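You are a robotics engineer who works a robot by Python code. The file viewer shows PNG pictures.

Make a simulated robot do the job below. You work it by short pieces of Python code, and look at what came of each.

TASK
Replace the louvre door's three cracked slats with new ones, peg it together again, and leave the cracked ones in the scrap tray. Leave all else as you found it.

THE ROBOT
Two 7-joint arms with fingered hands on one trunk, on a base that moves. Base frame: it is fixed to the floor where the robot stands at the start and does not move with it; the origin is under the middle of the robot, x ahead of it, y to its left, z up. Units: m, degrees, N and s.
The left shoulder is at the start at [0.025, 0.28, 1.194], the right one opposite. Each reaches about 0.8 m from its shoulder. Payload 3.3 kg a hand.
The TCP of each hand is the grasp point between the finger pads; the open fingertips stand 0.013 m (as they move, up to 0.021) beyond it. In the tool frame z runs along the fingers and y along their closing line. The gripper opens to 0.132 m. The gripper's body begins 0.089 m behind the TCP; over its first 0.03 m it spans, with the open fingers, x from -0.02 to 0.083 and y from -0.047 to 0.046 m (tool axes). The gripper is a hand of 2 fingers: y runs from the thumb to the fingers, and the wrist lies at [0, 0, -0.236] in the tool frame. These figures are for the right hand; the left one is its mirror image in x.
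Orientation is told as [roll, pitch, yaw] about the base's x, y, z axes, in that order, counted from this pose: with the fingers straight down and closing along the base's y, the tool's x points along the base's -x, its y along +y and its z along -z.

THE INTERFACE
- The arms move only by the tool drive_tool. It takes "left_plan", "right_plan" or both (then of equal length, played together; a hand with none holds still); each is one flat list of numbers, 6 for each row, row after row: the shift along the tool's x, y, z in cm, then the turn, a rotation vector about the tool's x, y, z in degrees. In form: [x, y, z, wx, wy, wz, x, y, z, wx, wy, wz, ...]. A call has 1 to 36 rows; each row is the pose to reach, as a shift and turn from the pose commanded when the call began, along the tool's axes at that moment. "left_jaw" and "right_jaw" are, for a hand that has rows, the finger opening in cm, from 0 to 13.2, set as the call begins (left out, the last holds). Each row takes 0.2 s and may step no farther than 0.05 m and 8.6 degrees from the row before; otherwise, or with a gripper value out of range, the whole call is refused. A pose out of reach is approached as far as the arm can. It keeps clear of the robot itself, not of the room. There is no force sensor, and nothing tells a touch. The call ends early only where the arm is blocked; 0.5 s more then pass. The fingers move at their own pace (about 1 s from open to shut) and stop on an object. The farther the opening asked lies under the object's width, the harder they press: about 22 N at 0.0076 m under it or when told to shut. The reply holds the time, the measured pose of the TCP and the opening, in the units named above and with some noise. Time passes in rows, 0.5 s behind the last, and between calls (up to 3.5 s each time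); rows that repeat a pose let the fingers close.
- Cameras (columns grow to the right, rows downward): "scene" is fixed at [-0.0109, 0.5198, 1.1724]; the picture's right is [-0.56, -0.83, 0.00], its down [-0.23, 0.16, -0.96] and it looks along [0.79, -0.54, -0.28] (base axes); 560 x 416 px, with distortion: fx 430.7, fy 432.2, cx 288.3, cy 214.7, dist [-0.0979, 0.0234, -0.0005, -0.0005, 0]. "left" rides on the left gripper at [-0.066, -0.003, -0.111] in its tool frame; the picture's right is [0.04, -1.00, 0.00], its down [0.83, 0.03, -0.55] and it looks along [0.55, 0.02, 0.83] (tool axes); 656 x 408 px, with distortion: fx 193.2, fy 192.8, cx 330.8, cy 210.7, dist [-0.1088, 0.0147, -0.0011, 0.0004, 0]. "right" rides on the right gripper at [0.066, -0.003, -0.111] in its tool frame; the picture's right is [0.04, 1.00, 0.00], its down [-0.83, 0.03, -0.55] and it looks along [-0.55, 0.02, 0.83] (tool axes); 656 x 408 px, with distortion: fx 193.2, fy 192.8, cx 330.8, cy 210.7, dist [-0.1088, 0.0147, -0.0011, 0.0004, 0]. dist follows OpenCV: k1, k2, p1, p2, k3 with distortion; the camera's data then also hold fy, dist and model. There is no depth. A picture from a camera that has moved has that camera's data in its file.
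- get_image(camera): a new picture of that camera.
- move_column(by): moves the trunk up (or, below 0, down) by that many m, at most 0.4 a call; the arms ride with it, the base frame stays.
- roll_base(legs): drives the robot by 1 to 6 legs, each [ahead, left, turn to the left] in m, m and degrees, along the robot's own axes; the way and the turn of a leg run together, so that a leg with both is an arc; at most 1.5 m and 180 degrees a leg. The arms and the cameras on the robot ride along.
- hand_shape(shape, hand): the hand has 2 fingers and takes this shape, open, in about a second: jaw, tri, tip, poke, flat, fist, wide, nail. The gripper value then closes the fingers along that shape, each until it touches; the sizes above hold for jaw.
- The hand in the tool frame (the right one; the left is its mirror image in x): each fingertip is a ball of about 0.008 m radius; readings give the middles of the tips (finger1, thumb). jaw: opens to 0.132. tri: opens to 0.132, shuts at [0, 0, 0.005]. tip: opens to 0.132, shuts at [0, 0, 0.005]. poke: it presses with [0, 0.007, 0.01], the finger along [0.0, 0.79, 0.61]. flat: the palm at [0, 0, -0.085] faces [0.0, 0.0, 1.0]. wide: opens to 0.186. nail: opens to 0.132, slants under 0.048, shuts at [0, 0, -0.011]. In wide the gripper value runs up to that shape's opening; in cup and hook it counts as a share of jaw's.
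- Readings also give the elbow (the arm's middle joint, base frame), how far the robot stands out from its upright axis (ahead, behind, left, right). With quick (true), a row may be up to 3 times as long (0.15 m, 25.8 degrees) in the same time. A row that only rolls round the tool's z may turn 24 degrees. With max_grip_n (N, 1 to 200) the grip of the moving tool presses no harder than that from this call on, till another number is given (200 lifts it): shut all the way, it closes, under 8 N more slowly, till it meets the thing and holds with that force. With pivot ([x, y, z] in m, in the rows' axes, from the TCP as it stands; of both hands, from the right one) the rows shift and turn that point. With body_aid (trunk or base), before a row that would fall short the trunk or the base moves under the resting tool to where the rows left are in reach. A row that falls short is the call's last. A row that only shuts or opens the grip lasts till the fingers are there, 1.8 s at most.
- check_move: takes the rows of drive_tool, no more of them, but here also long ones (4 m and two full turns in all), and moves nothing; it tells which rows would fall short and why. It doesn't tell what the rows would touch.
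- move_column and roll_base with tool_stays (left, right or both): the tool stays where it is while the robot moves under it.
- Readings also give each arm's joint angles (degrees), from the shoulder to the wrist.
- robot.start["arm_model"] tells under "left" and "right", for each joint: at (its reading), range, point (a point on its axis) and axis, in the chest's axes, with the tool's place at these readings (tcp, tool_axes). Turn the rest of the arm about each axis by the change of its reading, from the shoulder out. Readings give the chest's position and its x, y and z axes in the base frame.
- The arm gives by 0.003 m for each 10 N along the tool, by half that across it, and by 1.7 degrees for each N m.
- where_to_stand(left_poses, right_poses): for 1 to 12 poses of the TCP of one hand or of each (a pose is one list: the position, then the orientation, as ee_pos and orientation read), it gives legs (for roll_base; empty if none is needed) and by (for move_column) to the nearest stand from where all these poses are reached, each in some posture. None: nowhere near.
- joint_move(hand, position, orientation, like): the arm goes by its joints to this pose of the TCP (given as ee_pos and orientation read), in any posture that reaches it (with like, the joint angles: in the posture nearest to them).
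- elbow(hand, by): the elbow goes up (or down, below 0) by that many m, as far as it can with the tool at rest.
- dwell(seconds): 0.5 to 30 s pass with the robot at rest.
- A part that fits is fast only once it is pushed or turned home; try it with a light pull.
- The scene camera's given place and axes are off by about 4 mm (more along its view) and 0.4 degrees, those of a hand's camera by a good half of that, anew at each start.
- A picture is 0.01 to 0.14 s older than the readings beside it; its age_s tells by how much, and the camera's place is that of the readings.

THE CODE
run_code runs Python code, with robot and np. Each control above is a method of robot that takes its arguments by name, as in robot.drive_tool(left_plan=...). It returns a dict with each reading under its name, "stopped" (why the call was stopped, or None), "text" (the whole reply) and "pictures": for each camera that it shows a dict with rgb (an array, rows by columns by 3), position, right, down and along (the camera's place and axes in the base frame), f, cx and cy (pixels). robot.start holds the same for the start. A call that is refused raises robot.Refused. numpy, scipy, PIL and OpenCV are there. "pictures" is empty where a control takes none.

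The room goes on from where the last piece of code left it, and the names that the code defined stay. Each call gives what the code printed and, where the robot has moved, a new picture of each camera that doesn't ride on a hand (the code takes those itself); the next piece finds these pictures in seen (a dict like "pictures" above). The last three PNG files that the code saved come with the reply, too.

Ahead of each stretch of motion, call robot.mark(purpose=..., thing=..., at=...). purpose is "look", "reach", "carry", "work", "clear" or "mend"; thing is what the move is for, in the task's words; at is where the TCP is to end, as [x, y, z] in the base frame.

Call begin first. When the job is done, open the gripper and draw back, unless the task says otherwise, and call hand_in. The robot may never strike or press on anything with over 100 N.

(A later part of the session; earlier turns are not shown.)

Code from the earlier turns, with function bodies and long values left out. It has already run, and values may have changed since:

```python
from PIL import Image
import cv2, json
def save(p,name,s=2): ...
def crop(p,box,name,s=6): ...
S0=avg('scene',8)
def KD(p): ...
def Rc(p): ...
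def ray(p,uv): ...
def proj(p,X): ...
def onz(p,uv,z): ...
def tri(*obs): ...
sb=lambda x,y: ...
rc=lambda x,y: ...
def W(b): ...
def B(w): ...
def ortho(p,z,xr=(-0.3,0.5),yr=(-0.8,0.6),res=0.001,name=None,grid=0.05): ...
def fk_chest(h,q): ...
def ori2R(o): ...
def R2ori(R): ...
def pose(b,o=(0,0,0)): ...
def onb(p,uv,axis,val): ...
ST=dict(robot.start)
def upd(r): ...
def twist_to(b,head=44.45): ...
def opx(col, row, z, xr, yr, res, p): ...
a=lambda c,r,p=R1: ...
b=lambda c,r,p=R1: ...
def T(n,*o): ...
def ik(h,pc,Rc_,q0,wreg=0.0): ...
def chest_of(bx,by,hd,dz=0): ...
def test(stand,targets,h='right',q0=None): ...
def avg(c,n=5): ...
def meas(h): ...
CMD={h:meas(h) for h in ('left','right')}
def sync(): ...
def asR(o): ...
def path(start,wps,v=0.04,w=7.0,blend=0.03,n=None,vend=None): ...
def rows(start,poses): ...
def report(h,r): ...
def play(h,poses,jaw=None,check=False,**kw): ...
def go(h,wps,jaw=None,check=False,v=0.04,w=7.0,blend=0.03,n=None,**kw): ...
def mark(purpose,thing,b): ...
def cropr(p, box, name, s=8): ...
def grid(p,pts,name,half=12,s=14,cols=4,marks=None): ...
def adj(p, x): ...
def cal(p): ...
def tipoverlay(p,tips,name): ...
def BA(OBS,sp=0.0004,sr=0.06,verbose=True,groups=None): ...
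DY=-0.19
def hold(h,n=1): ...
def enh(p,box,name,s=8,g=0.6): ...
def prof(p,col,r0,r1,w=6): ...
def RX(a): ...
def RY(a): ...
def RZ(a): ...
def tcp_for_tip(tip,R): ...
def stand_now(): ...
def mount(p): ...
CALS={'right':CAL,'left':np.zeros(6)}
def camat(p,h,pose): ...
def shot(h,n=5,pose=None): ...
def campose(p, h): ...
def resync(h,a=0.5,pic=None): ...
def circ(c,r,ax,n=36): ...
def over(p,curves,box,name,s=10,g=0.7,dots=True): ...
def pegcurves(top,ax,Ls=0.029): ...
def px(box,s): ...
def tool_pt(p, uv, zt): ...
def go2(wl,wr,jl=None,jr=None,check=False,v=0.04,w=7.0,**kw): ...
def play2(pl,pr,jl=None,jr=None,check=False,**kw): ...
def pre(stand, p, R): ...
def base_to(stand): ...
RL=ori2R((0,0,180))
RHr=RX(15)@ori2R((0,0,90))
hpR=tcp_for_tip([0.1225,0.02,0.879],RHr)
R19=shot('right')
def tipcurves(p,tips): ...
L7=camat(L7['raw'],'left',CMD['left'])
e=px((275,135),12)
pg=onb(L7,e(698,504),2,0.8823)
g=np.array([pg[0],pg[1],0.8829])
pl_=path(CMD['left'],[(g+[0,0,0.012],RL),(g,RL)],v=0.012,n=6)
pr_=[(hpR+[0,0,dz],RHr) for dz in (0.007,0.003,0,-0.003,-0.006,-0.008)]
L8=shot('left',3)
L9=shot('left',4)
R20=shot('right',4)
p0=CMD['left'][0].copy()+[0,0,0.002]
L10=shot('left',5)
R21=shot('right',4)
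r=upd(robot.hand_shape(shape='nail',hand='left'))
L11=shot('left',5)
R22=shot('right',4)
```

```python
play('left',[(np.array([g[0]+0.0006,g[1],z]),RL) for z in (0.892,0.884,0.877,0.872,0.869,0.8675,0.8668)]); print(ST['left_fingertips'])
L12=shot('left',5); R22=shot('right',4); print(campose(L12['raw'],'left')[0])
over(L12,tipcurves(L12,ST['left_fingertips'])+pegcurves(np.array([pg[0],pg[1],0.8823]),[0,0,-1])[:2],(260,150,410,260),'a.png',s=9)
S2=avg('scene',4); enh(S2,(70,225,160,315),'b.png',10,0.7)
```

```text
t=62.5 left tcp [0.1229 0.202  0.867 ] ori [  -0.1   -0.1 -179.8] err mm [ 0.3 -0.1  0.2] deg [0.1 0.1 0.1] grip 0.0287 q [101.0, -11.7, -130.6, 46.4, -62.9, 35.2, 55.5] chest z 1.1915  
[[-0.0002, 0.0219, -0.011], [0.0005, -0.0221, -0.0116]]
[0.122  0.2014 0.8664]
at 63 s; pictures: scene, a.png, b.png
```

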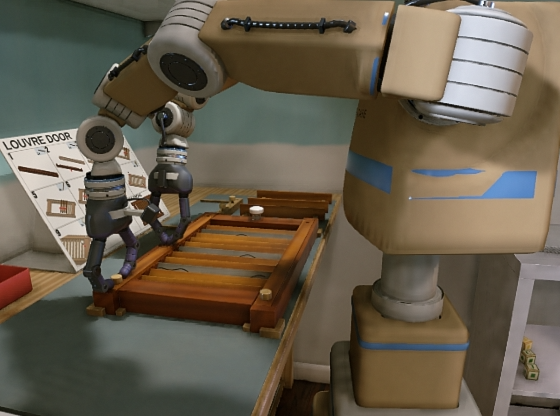

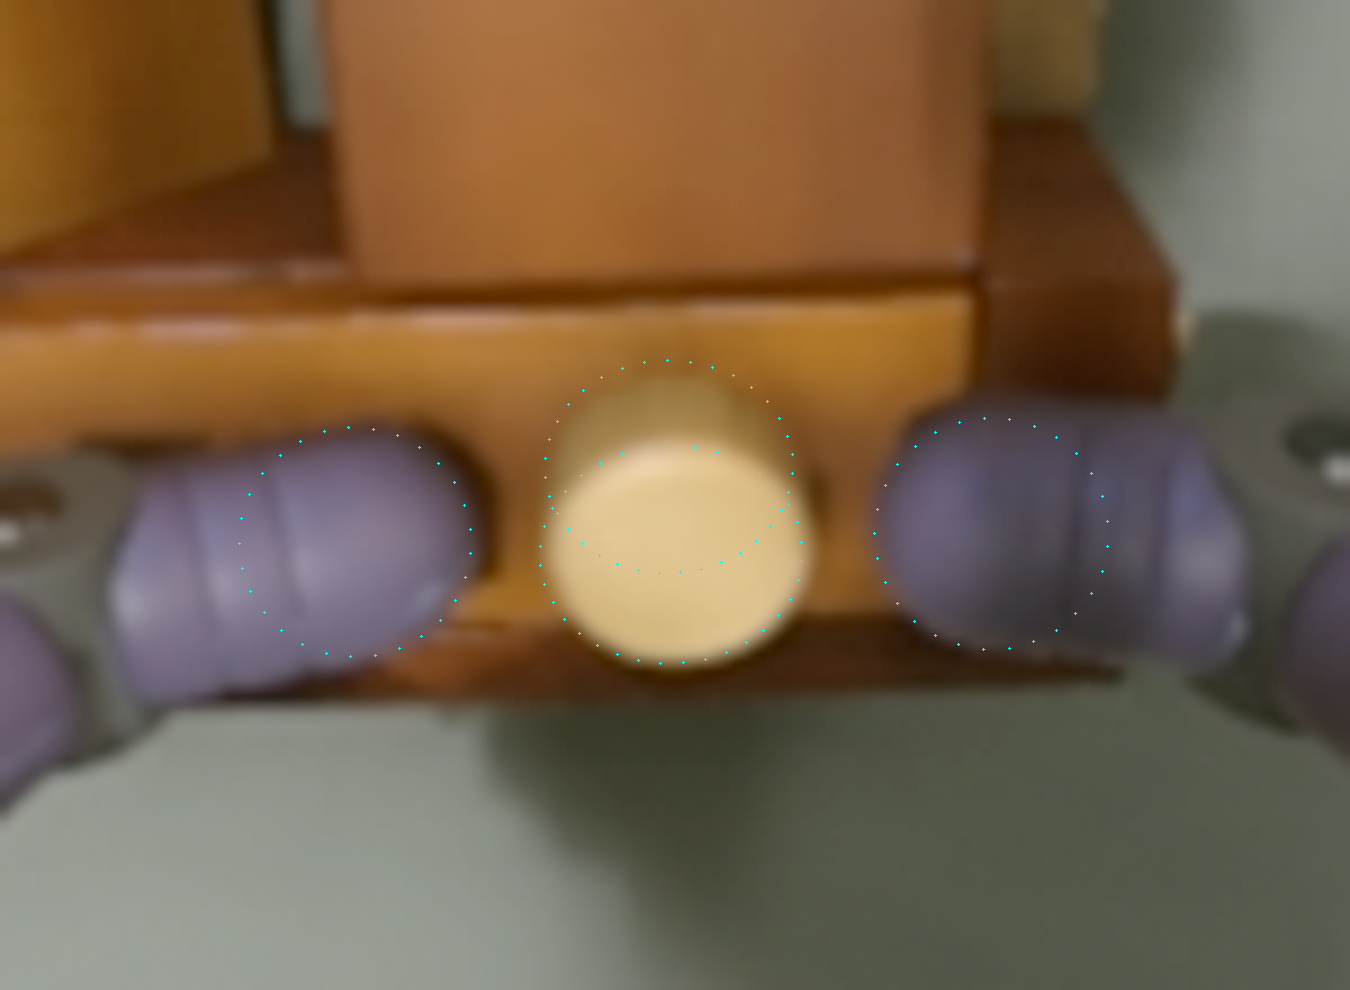

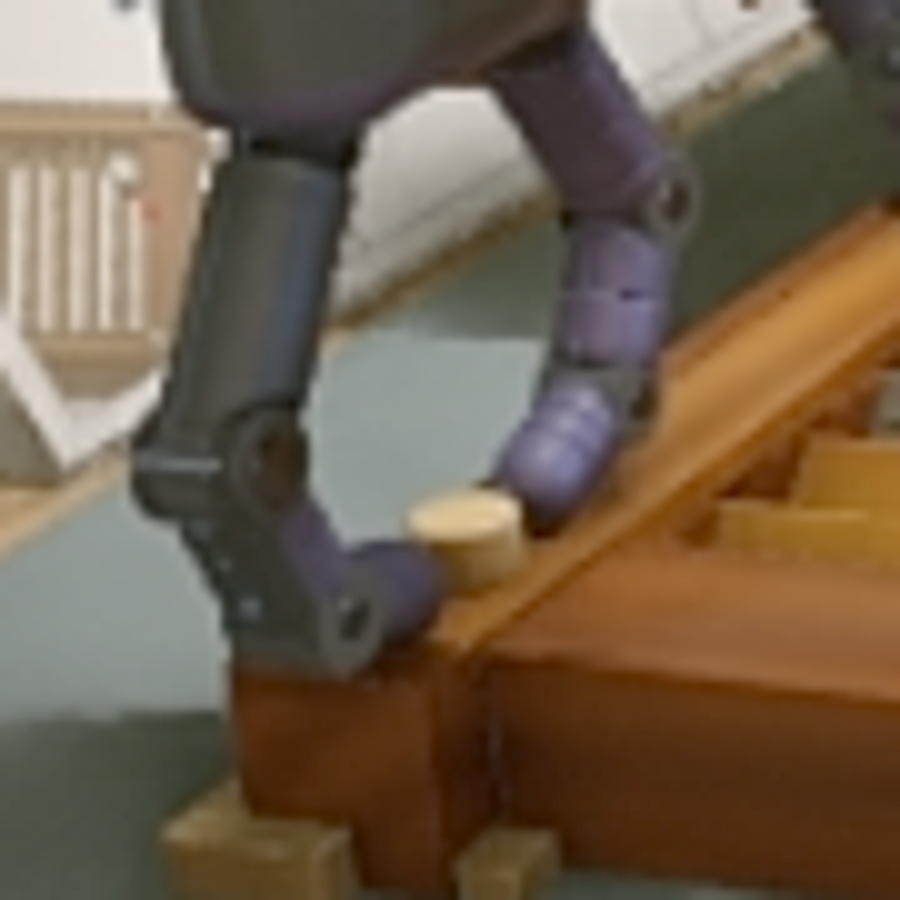

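```python
mark('work','peg (far left)',[g[0],g[1],0.889])
p0=np.array([g[0]+0.0002,g[1]+0.0002,0.8658])
play('left',[(p0,RL)]*4,jaw=0); print(ST['left_fingertips'])
L13=shot('left',4)
play('left',[(p0+[0,0,dz],RL) for dz in (0.002,0.005,0.008,0.011,0.014)])
L14=shot('left',5); R23=shot('right',4); print(ST['left_fingertips'],campose(L14['raw'],'left')[0]-CMD['left'][0],meas('right')[0]-CMD['right'][0])
Image.fromarray(np.hstack([over(p,[],(290,160,380,240),None,s=8) for p in (L13,L14)])).save('a.png')
enh(R23,(290,250,370,330),'b.png',10,0.7)
```

```text
t=63.8 left tcp [0.1217 0.2006 0.8658] ori [   0.    -0.1 -180. ] err mm [-0.5 -1.8 -0. ] deg [-0.   0.1  0. ] grip 0.0146 q [100.9, -11.5, -130.3, 46.8, -62.8, 34.8, 55.6] chest z 1.1914  
[[-0.0001, 0.0128, -0.0114], [0.0001, -0.0158, -0.0131]]
t=65.3 left tcp [0.122  0.2036 0.8807] ori [  -0.1   -0.1 -179.6] err mm [-0.2  1.3  0.9] deg [0.1 0.1 0.3] grip 0.0032 q [103.0, -11.1, -129.3, 48.1, -64.4, 35.1, 55.6] chest z 1.1913  
[[0.0005, 0.011, -0.0086], [-0.0002, -0.0137, -0.0097]] [-0.0004 -0.0004  0.0003] [ 0.0006 -0.0001  0.0072]
at 65 s; pictures: scene, a.png, b.png
```

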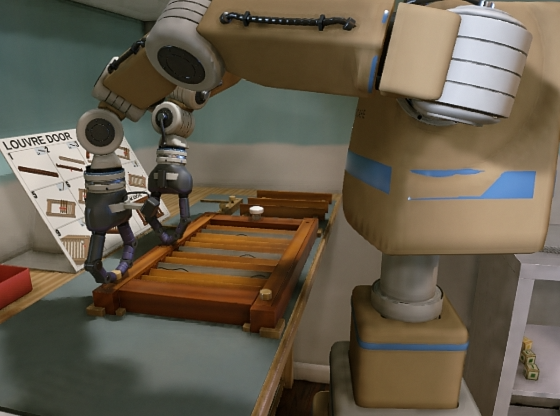

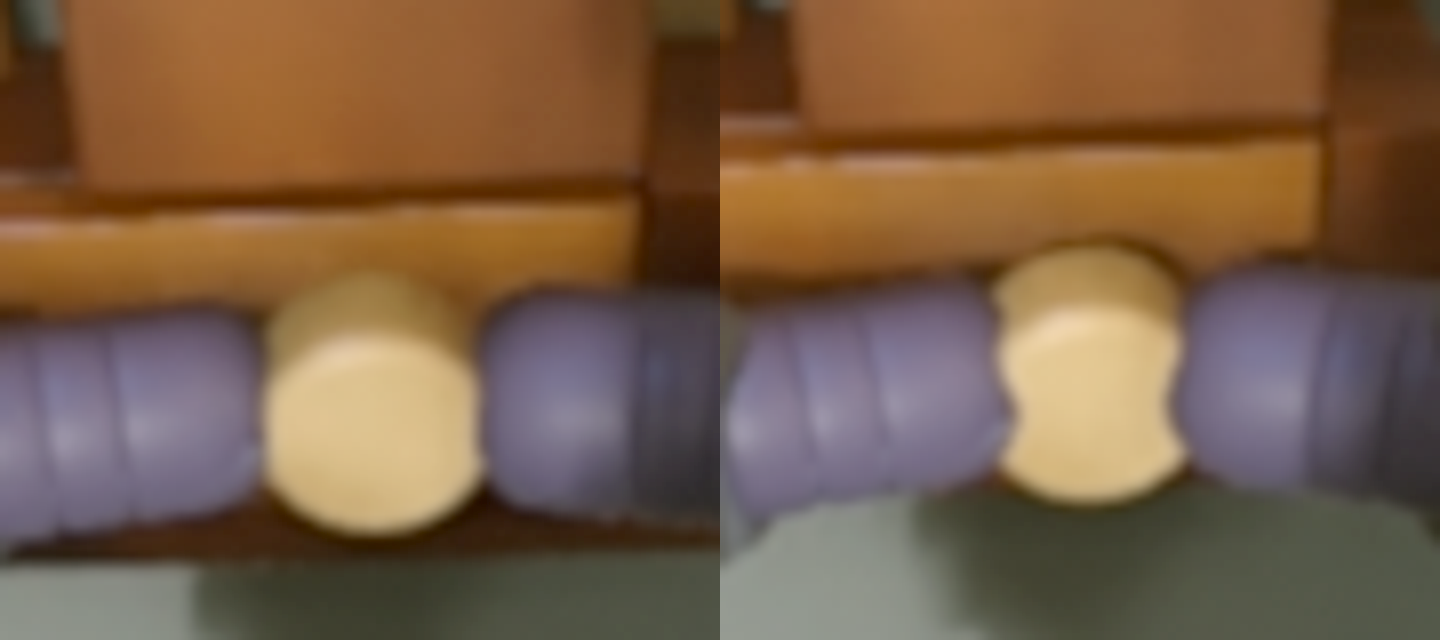

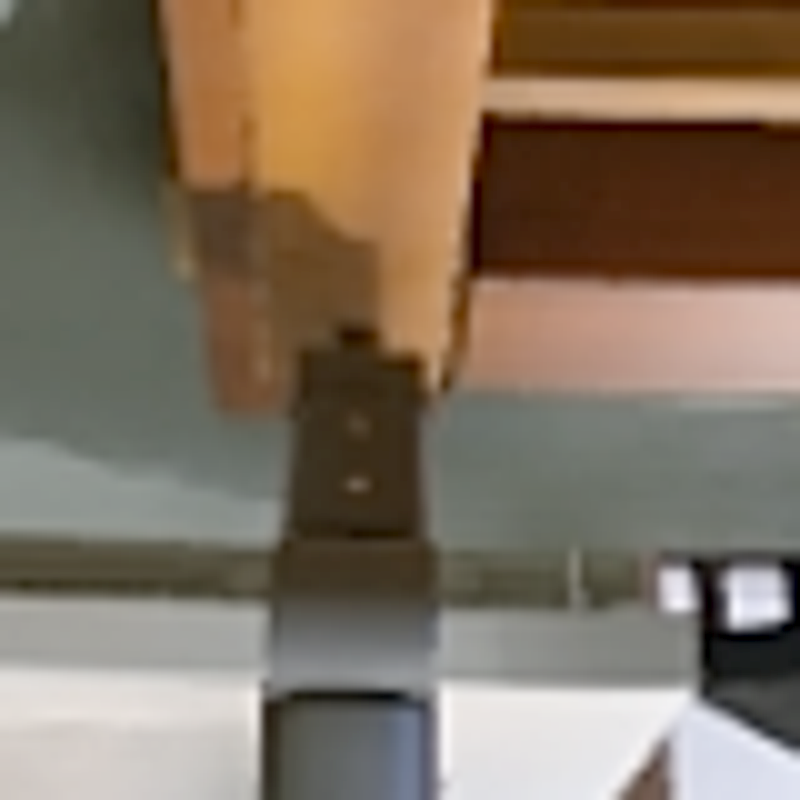

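```python
L14=shot('left',6); print(ST['left_fingertips'])
# strip thickness from the near strip's inner face (right camera) and the far one (left camera)
enh(R19,(540,90,656,230),'b.png',8,0.55)
im=over(L14,pegcurves(CMD['left'][0]+RL@[0,0,-0.0119],[0,0,-1])[:2],(300,175,370,235),'a.png',s=14)
lines=[np.array([[-0.1138,y,z] for y in np.arange(-0.06,0.15,0.005)]) for z in (0.8705,0.8625)]
c19=camat(R19['raw'],'right',(R19['tcp'][0]+[0.0005,-0.001,-0.0005],R19['tcp'][1]))
over(c19,lines,(540,90,656,230),'c.png',s=8,g=0.5)
```

```text
[[0.0005, 0.011, -0.0086], [-0.0002, -0.0137, -0.0097]]
at 65 s; pictures: b.png, a.png, c.png
```

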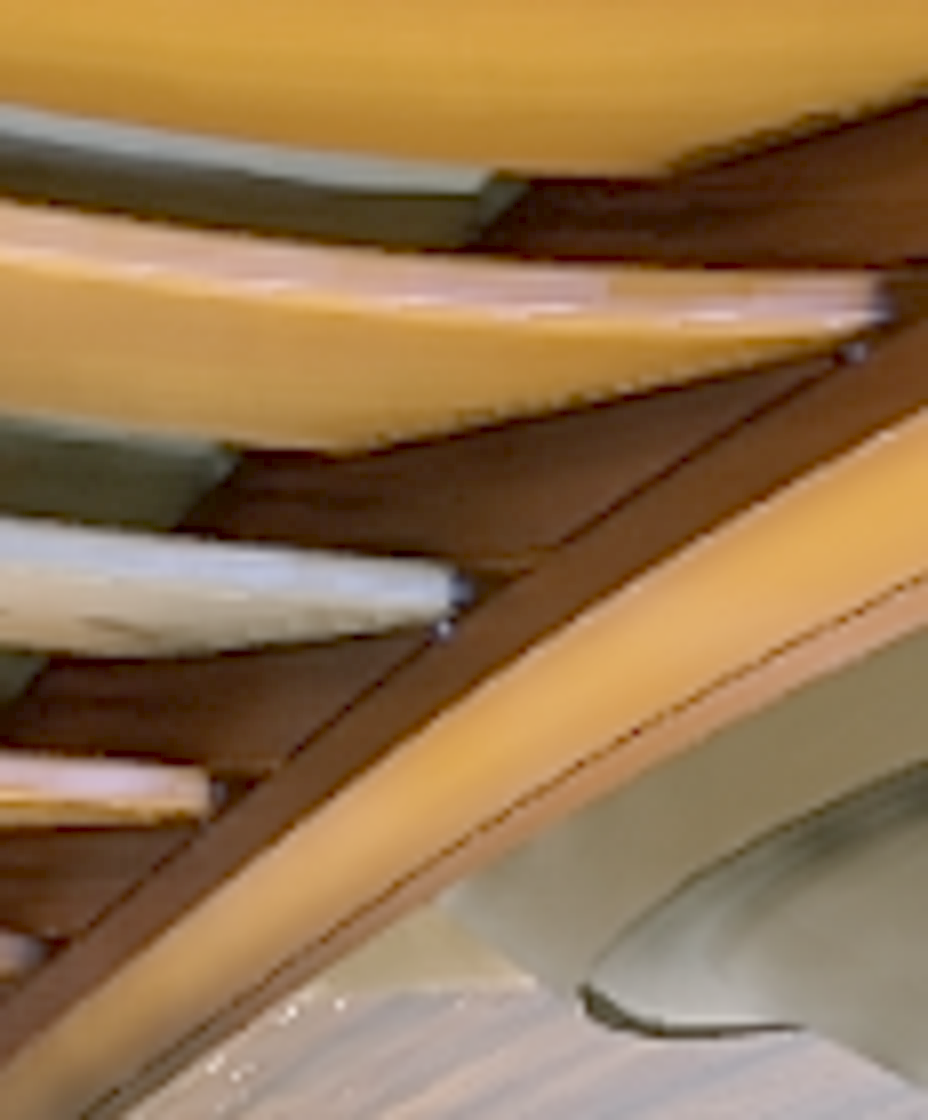

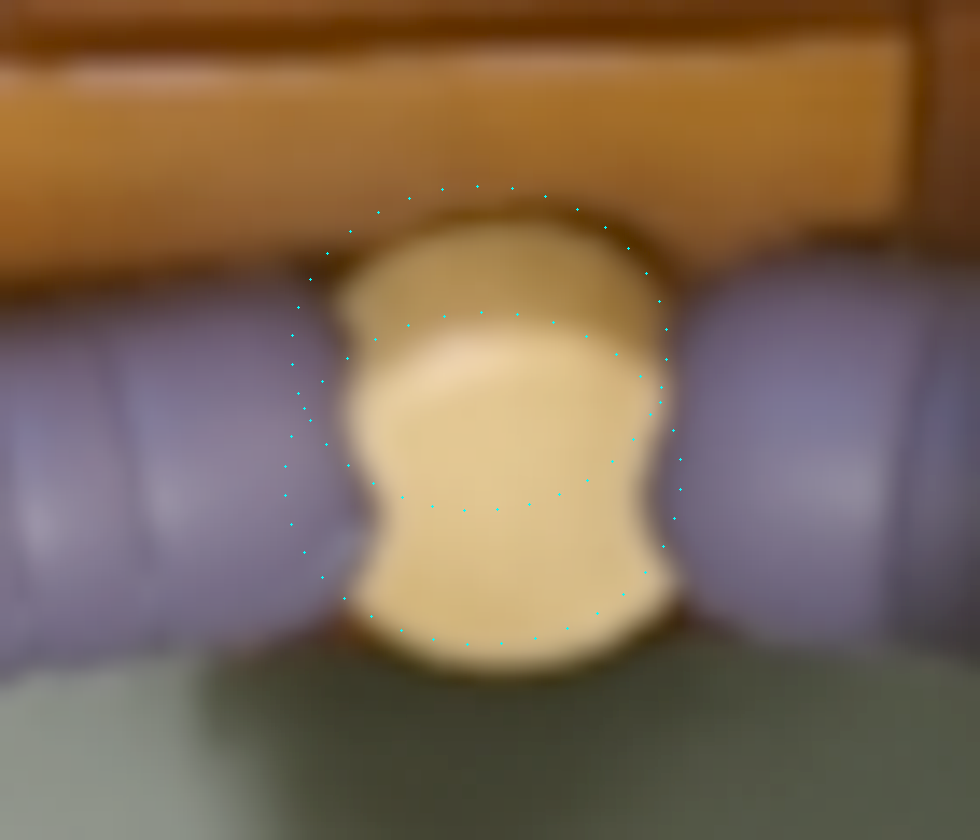

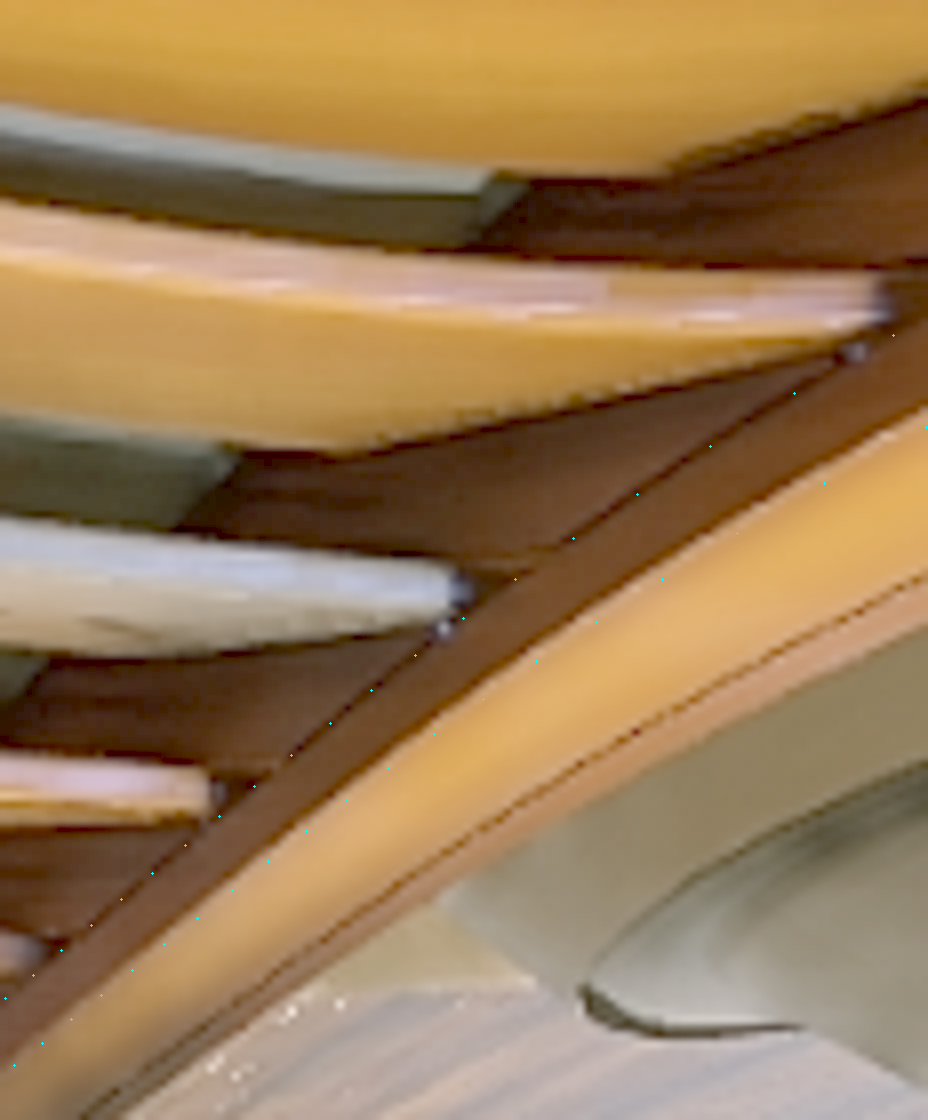

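```python
S3=avg('scene',10)
box=(95,262,135,302)
ims=[over(p,[],box,None,s=16,g=0.8) for p in (S0,S2,S3)]
im=np.hstack(ims)
for k in range(0,640,80): cv2.line(im,(0,k),(im.shape[1],k),(0,255,255),1)
Image.fromarray(im).save('a.png')
print(proj(S0,W([0.122,0.202,0.8823]))-proj(S0,W([0.122,0.202,0.8923])))
```

```text
[[0.7234 5.6606]]
at 65 s; pictures: a.png
```

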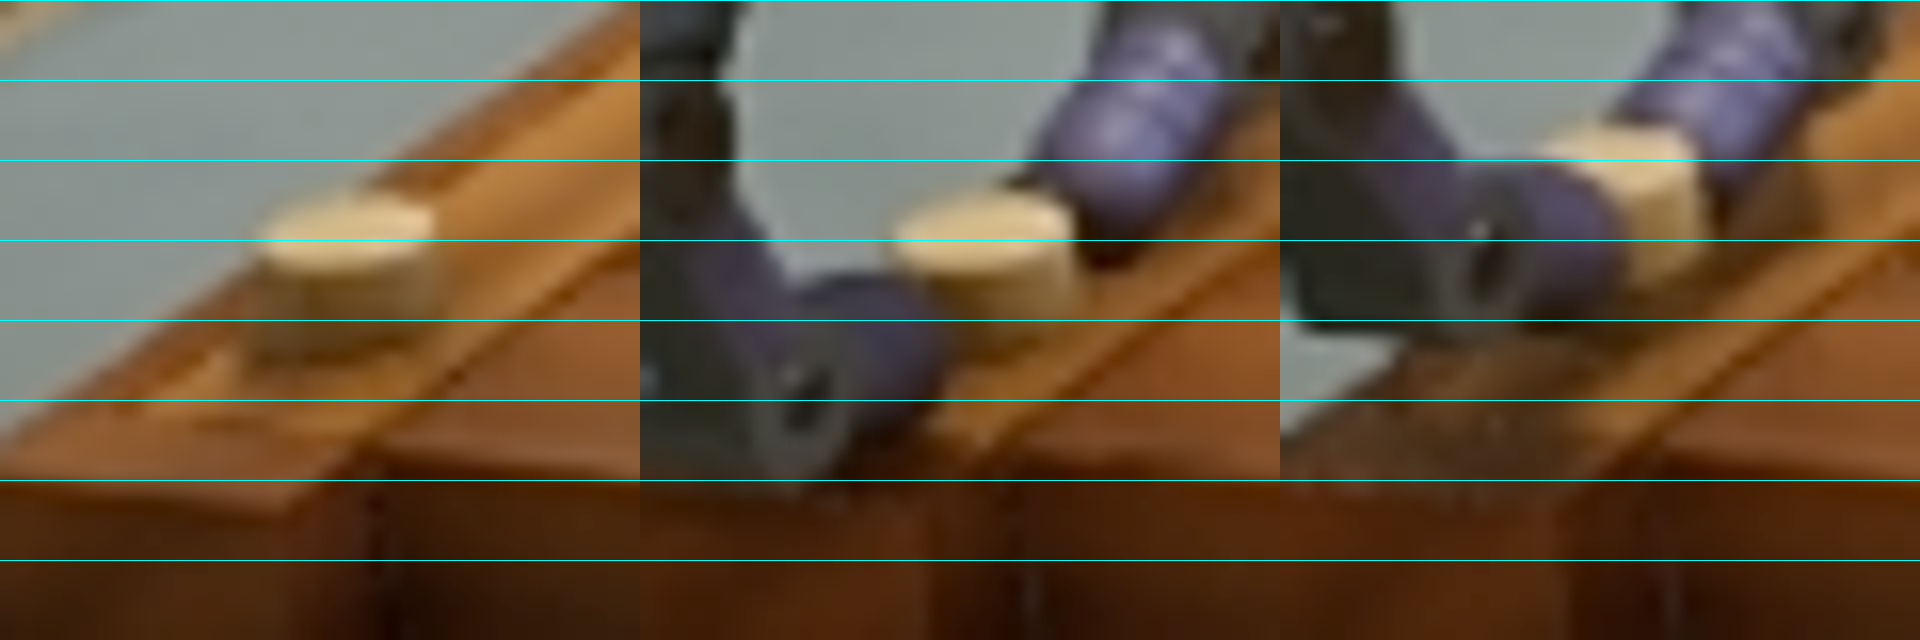

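```python
p0=CMD['left'][0].copy(); q0=CMD['right'][0].copy()
pl_=[(p0+[0,0.0003,dz],RL) for dz in (0.002,0.005,0.007,0.007,0.007)]
pr_=[(q0+[0,0,dz],RHr) for dz in (0,0,0.004,0.015,0.024)]
play2(pl_,pr_)
S4=avg('scene',10); L15=shot('left',4); print(ST['left_fingertips'])
box=(95,255,135,295)
im=np.hstack([over(p,[],box,None,s=16,g=0.8) for p in (S0,S3,S4)])
for k in range(0,640,80): cv2.line(im,(0,k),(im.shape[1],k),(0,255,255),1)
Image.fromarray(im).save('a.png')
Image.fromarray(np.hstack([over(p,[],(290,160,380,240),None,s=8) for p in (L14,L15)])).save('b.png')
```

```text
t=67.0 left tcp [0.1236 0.2029 0.8914] ori [  -0.1    0.1 -179.8] err mm [1.4 0.2 4.6] deg [ 0.1 -0.1  0.3] grip 0.0041 q [104.5, -10.8, -128.9, 48.6, -65.2, 36.0, 55.2] chest z 1.1912  
t=67.0 right tcp [0.1212 0.0191 0.8999] ori [ -0.  -14.9  90. ] err mm [-1.3  0.4  0.1] deg [-0.1 -0.   0. ] grip 0.0 q [107.8, 10.3, -119.8, 80.1, -50.4, 22.5, -6.2] chest z 1.1912  
[[0.0, 0.0097, -0.0096], [-0.0002, -0.0137, -0.0097]]
at 67 s; pictures: scene, a.png, b.png
```

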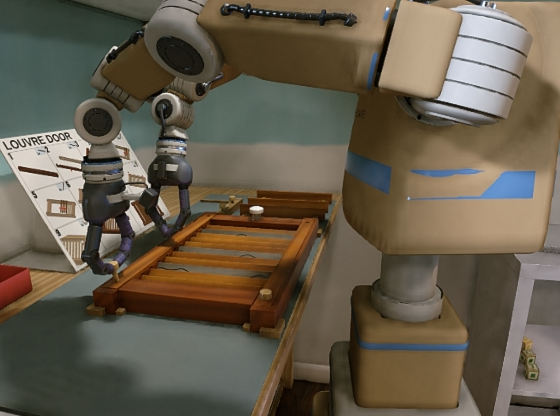

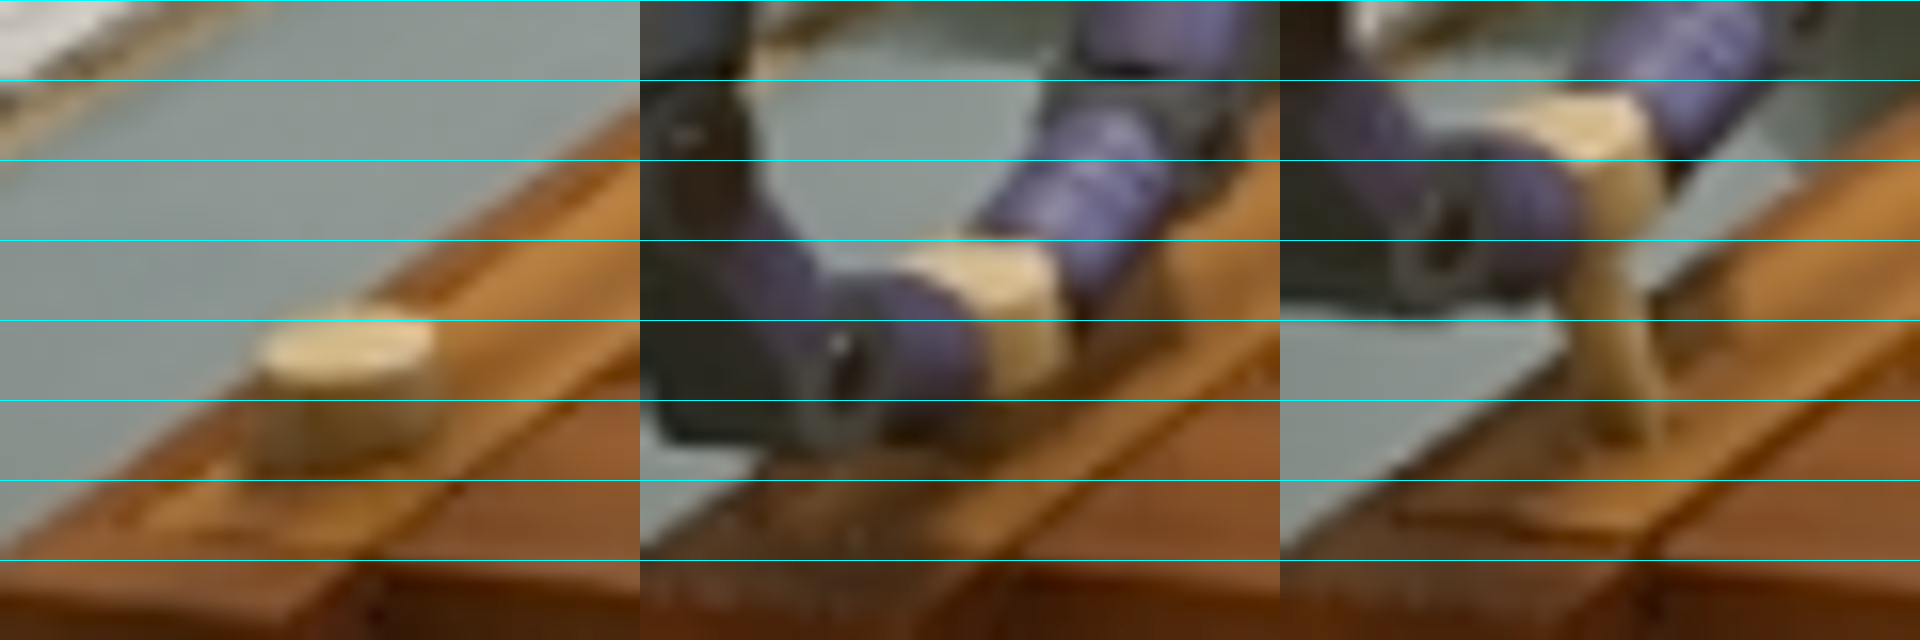

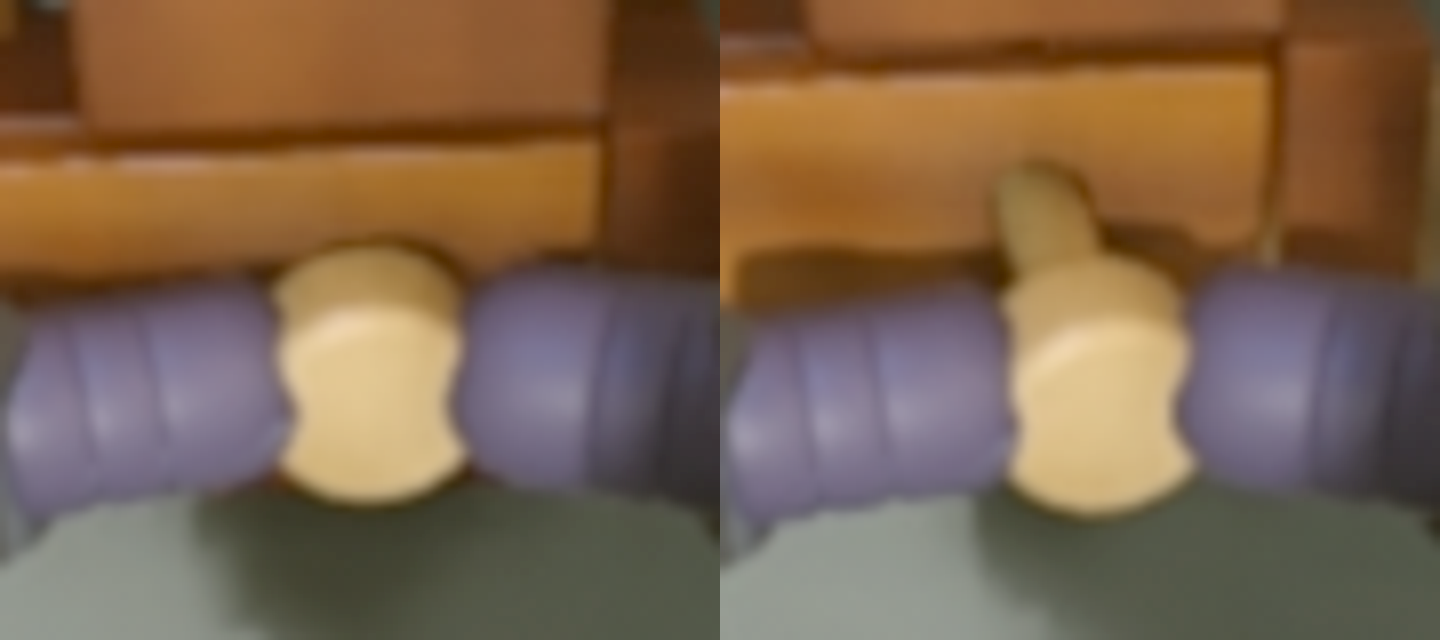

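```python
S5=avg('scene',10); L16=shot('left',5); R24=shot('right',5); print(campose(L16['raw'],'left')[0]-CMD['left'][0],campose(L15['raw'],'left')[0]-CMD['left'][0])
box=(85,255,145,310)
im=np.hstack([over(p,[],box,None,s=14,g=0.8) for p in (S0,S5)])
Image.fromarray(im).save('a.png')
Image.fromarray(np.hstack([over(p,[],(290,155,380,235),None,s=8) for p in (L15,L16)])).save('b.png')
enh(R24,(290,240,370,320),'c.png',10,0.7)
```

```text
[0.0003 0.0005 0.0056] [0.0003 0.0005 0.0056]
at 67 s; pictures: a.png, b.png, c.png
```

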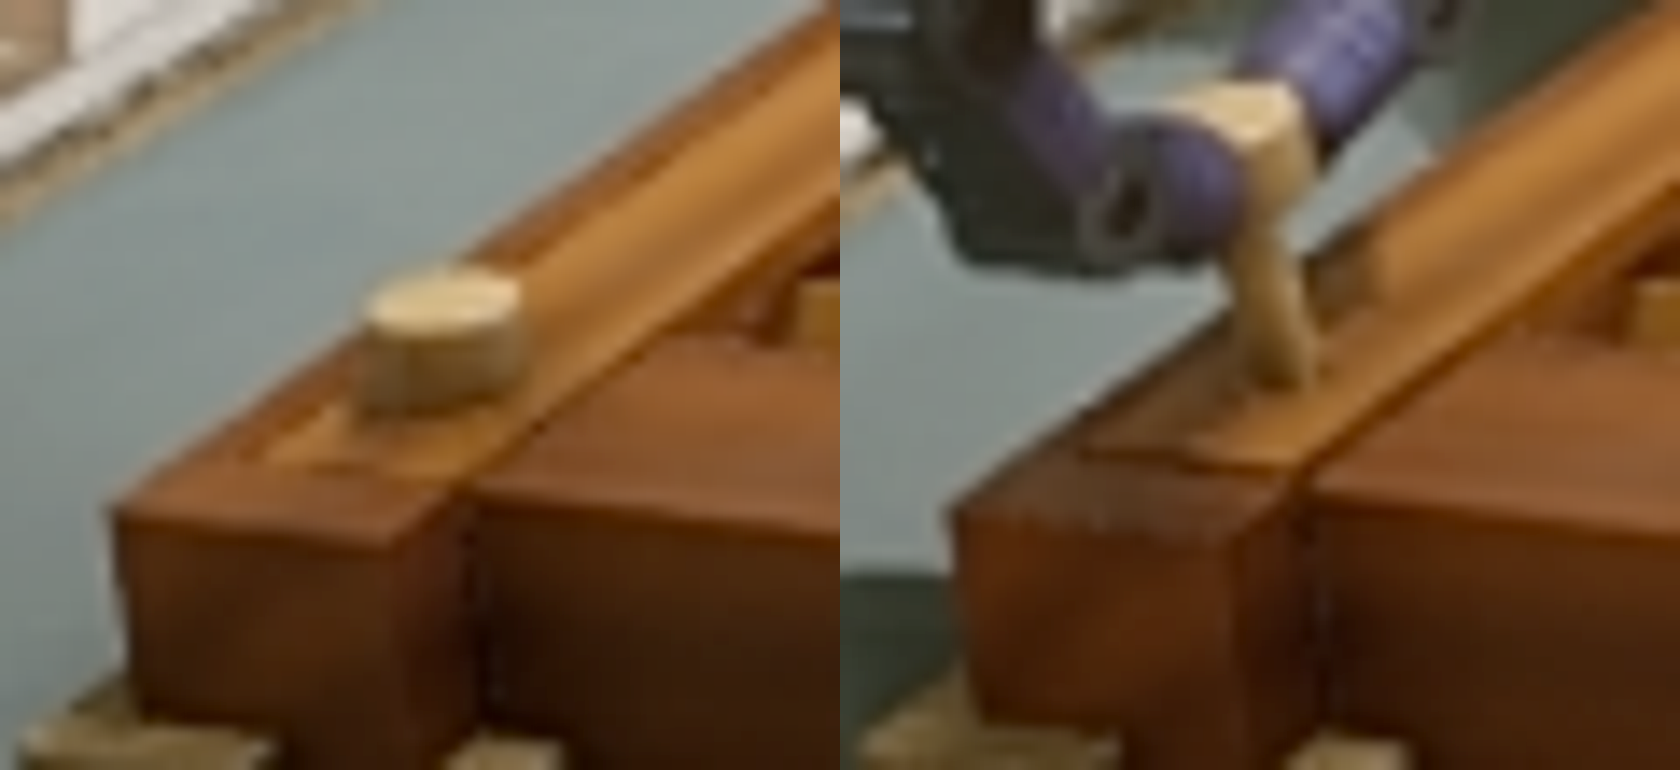

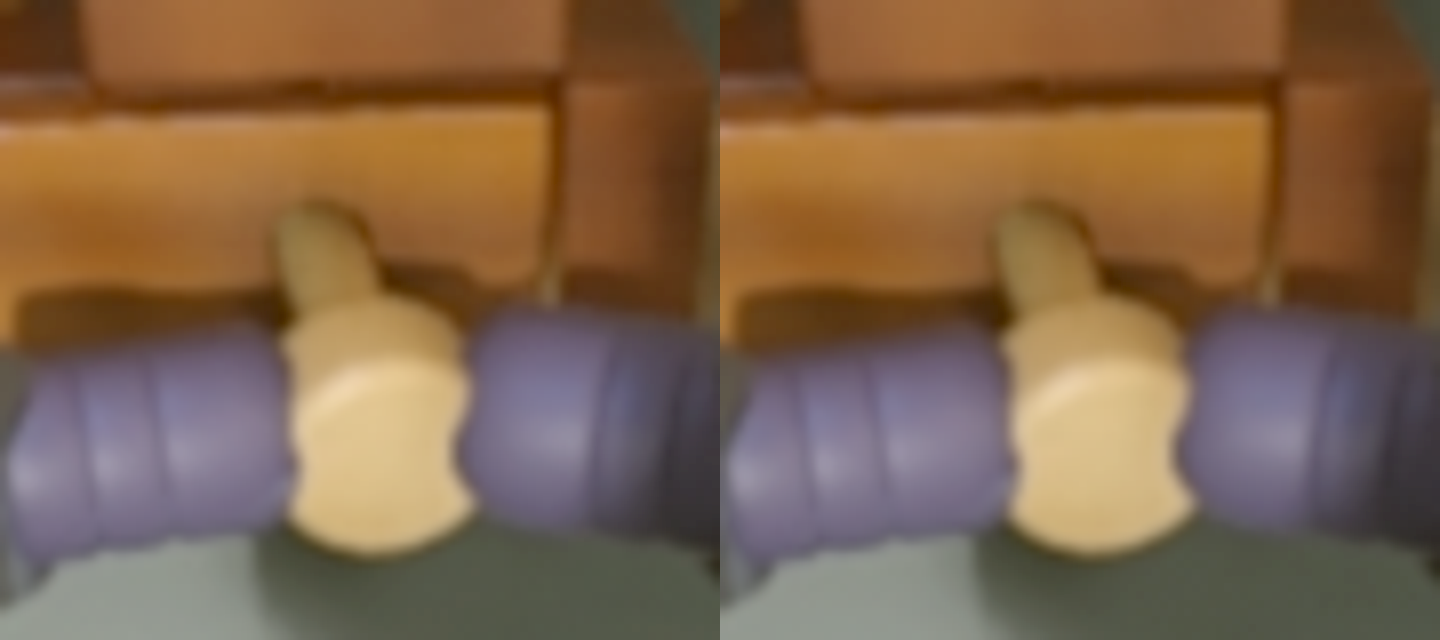

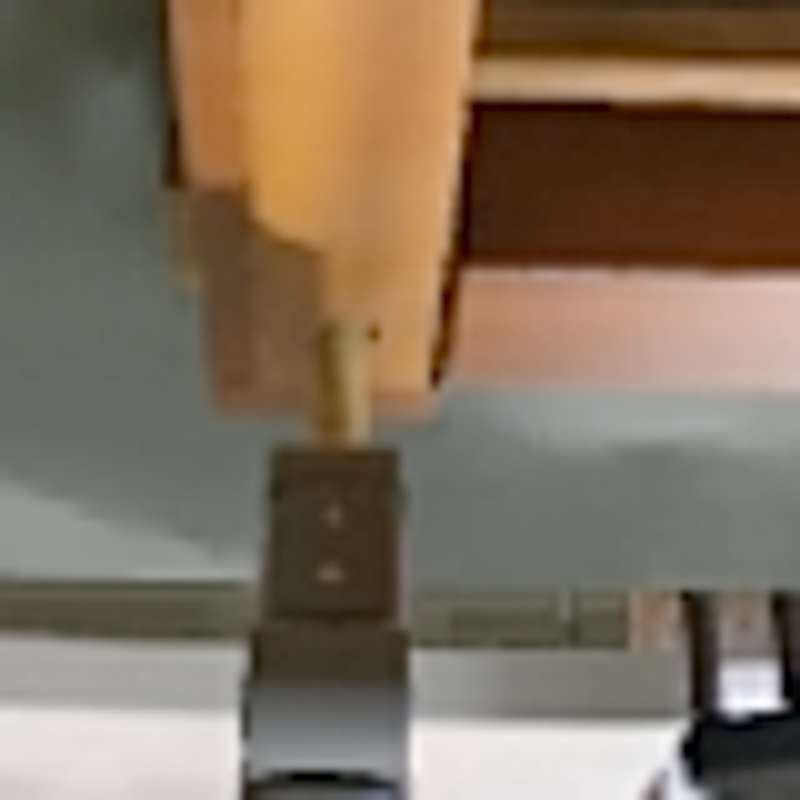

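```python
RS=ori2R((0,0,90+DY))
p0=CMD['left'][0].copy()
def lever(p,R,dz,a,dp=0.0213,dy=0):
    c=p+[0,0,dz-dp]; return (c+RX(a)@np.array([0,0,dp])+[0,dy,0],RX(a)@R)
pl_=[lever(p0,RL,dz,a) for dz,a in ((-0.0015,0),(-0.003,0),(-0.003,-2),(-0.002,-4),(0.0,-6),(0.003,-6),(0.006,-6),(0.009,-6))]
pr_=path(CMD['right'],[([0.1222,0.003,0.897],RS)],n=8)
mark('work','far strip (lift its end by the peg)',p0+[0,0,0.03])
play2(pl_,pr_,jr=4.8)
S6=avg('scene',8); L17=shot('left',4); R25=shot('right',4); print(campose(L17['raw'],'left')[0]-CMD['left'][0])
box=(80,215,220,315)
over(S6,[],box,'a.png',s=10,g=0.8)
over(L17,[],(270,140,410,240),'b.png',s=8); save(R25,'c.png',2)
```

```text
t=69.2 left tcp [0.1225 0.2055 0.8998] ori [   5.6    0.1 -179.6] err mm [0.3 0.7 4.1] deg [ 0.4 -0.1  0.4] grip 0.0047 q [105.1, -3.5, -123.0, 54.7, -63.6, 33.4, 55.2] chest z 1.1912  
t=69.2 right tcp [0.1217 0.0029 0.8961] ori [ 0.1  0.  89.9] err mm [-0.5 -0.1 -0.9] deg [0.  0.1 0.1] grip 0.0473 q [109.8, -3.7, -126.5, 68.5, -60.3, 30.1, -7.5] chest z 1.1912  
[-0.0011  0.0008  0.0033]
at 69 s; pictures: scene, a.png, b.png, c.png
```

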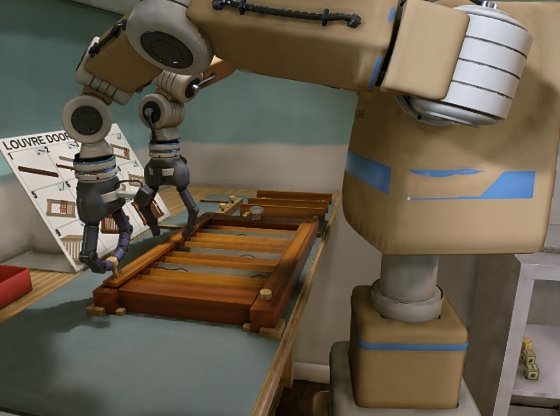

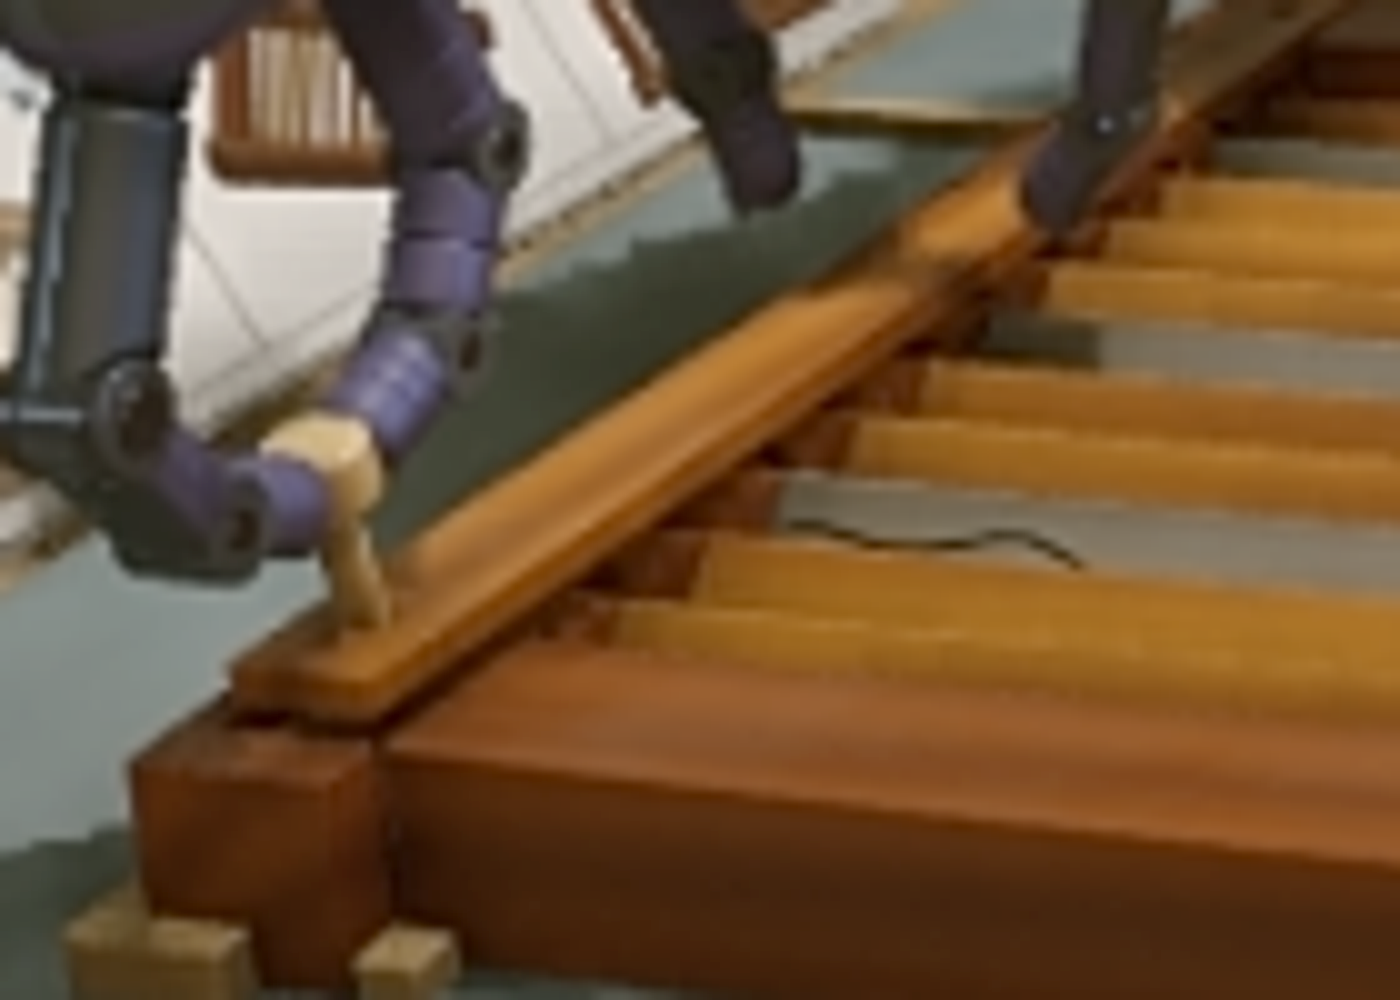

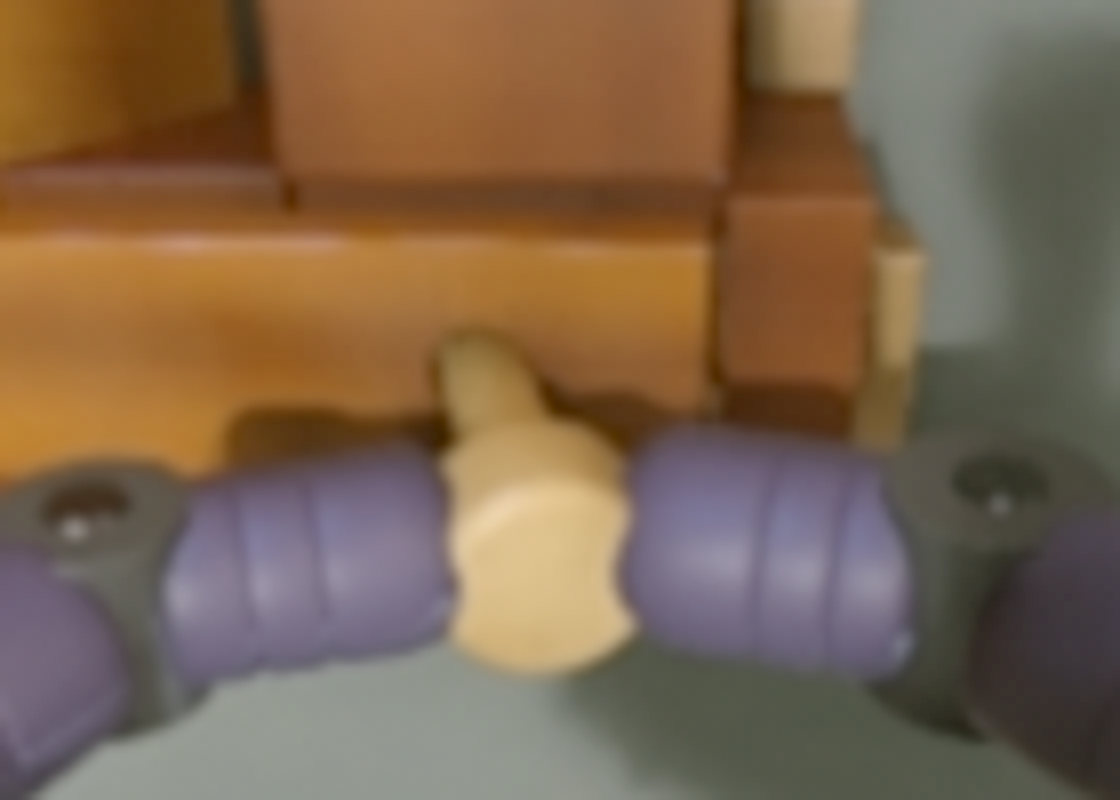

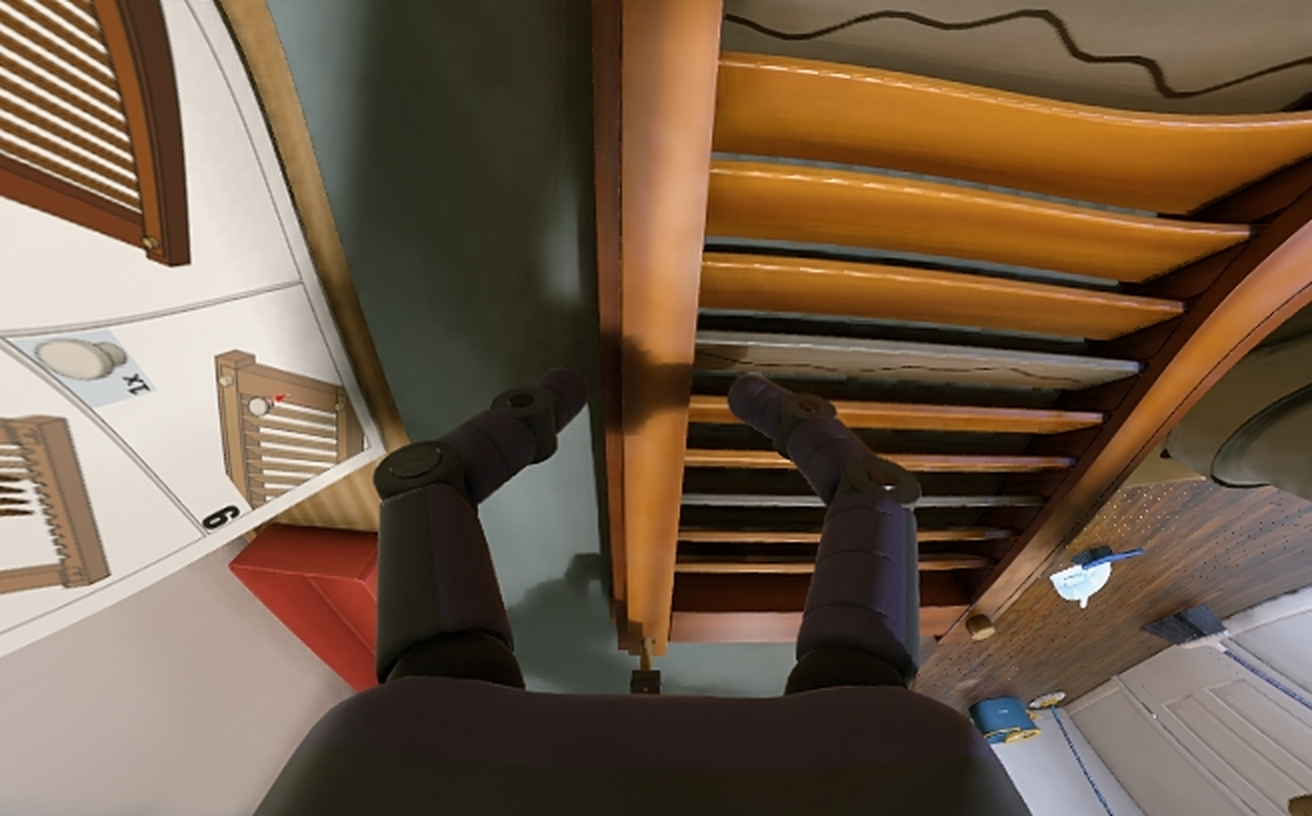

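```python
pl_=[lever(p0,RL,dz,a,dy=dy) for dz,a,dy in ((0.012,-6,0),(0.017,-5.7,-0.0001),(0.023,-5.2,-0.0003),(0.029,-4.7,-0.0006),(0.033,-4.4,-0.0008))]
pr_=path(CMD['right'],[([0.1222,0.003,0.891],RS)],n=5)
play2(pl_,pr_)
S7=avg('scene',8); L18=shot('left',5); R26=shot('right',5); print(campose(L18['raw'],'left')[0]-CMD['left'][0])
over(S7,[],(80,200,240,315),'a.png',s=9,g=0.8)
def stripcurves(pL,pR,w=0.026,t=0.006,roll=0):  # top-face middle of both ends
    pL=np.array(pL); pR=np.array(pR); u=(pL-pR)/np.linalg.norm(pL-pR); a_=np.cross(u,[0,0,1]); a_/=np.linalg.norm(a_); n=np.cross(a_,u)
    s=np.linspace(0,1,60)[:,None]; mid=pR+s*(pL-pR)
    return [mid+a_*w/2,mid-a_*w/2,mid-a_*w/2-n*t,mid+a_*w/2-n*t,np.linspace(pL-a_*w/2,pL+a_*w/2,8),np.linspace(pR-a_*w/2,pR+a_*w/2,8)]
sc=stripcurves([0.1228,0.222,0.904],[0.1213,-0.219,0.8705])
over(L18,sc,(0,120,400,260),'b.png',s=4); over(R26,sc+tipcurves(R26,ST['right_fingertips']),(250,0,430,345),'c.png',s=4)
```

```text
t=70.6 left tcp [0.121  0.2021 0.924 ] ori [   4.6   -0.1 -179.5] err mm [-1.2 -1.4  4.3] deg [-0.2  0.1  0.5] grip 0.0046 q [108.1, -5.2, -123.4, 53.6, -66.3, 36.4, 54.5] chest z 1.1913  
t=70.6 right tcp [0.1227 0.0043 0.8902] ori [ 0.1 -0.1 90. ] err mm [ 0.5  1.3 -0.8] deg [0.1 0.1 0.1] grip 0.0473 q [109.0, -3.8, -126.7, 68.4, -60.0, 29.5, -7.4] chest z 1.1913  
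[-0.0004 -0.0005  0.0044]
at 71 s; pictures: scene, a.png, b.png, c.png
```

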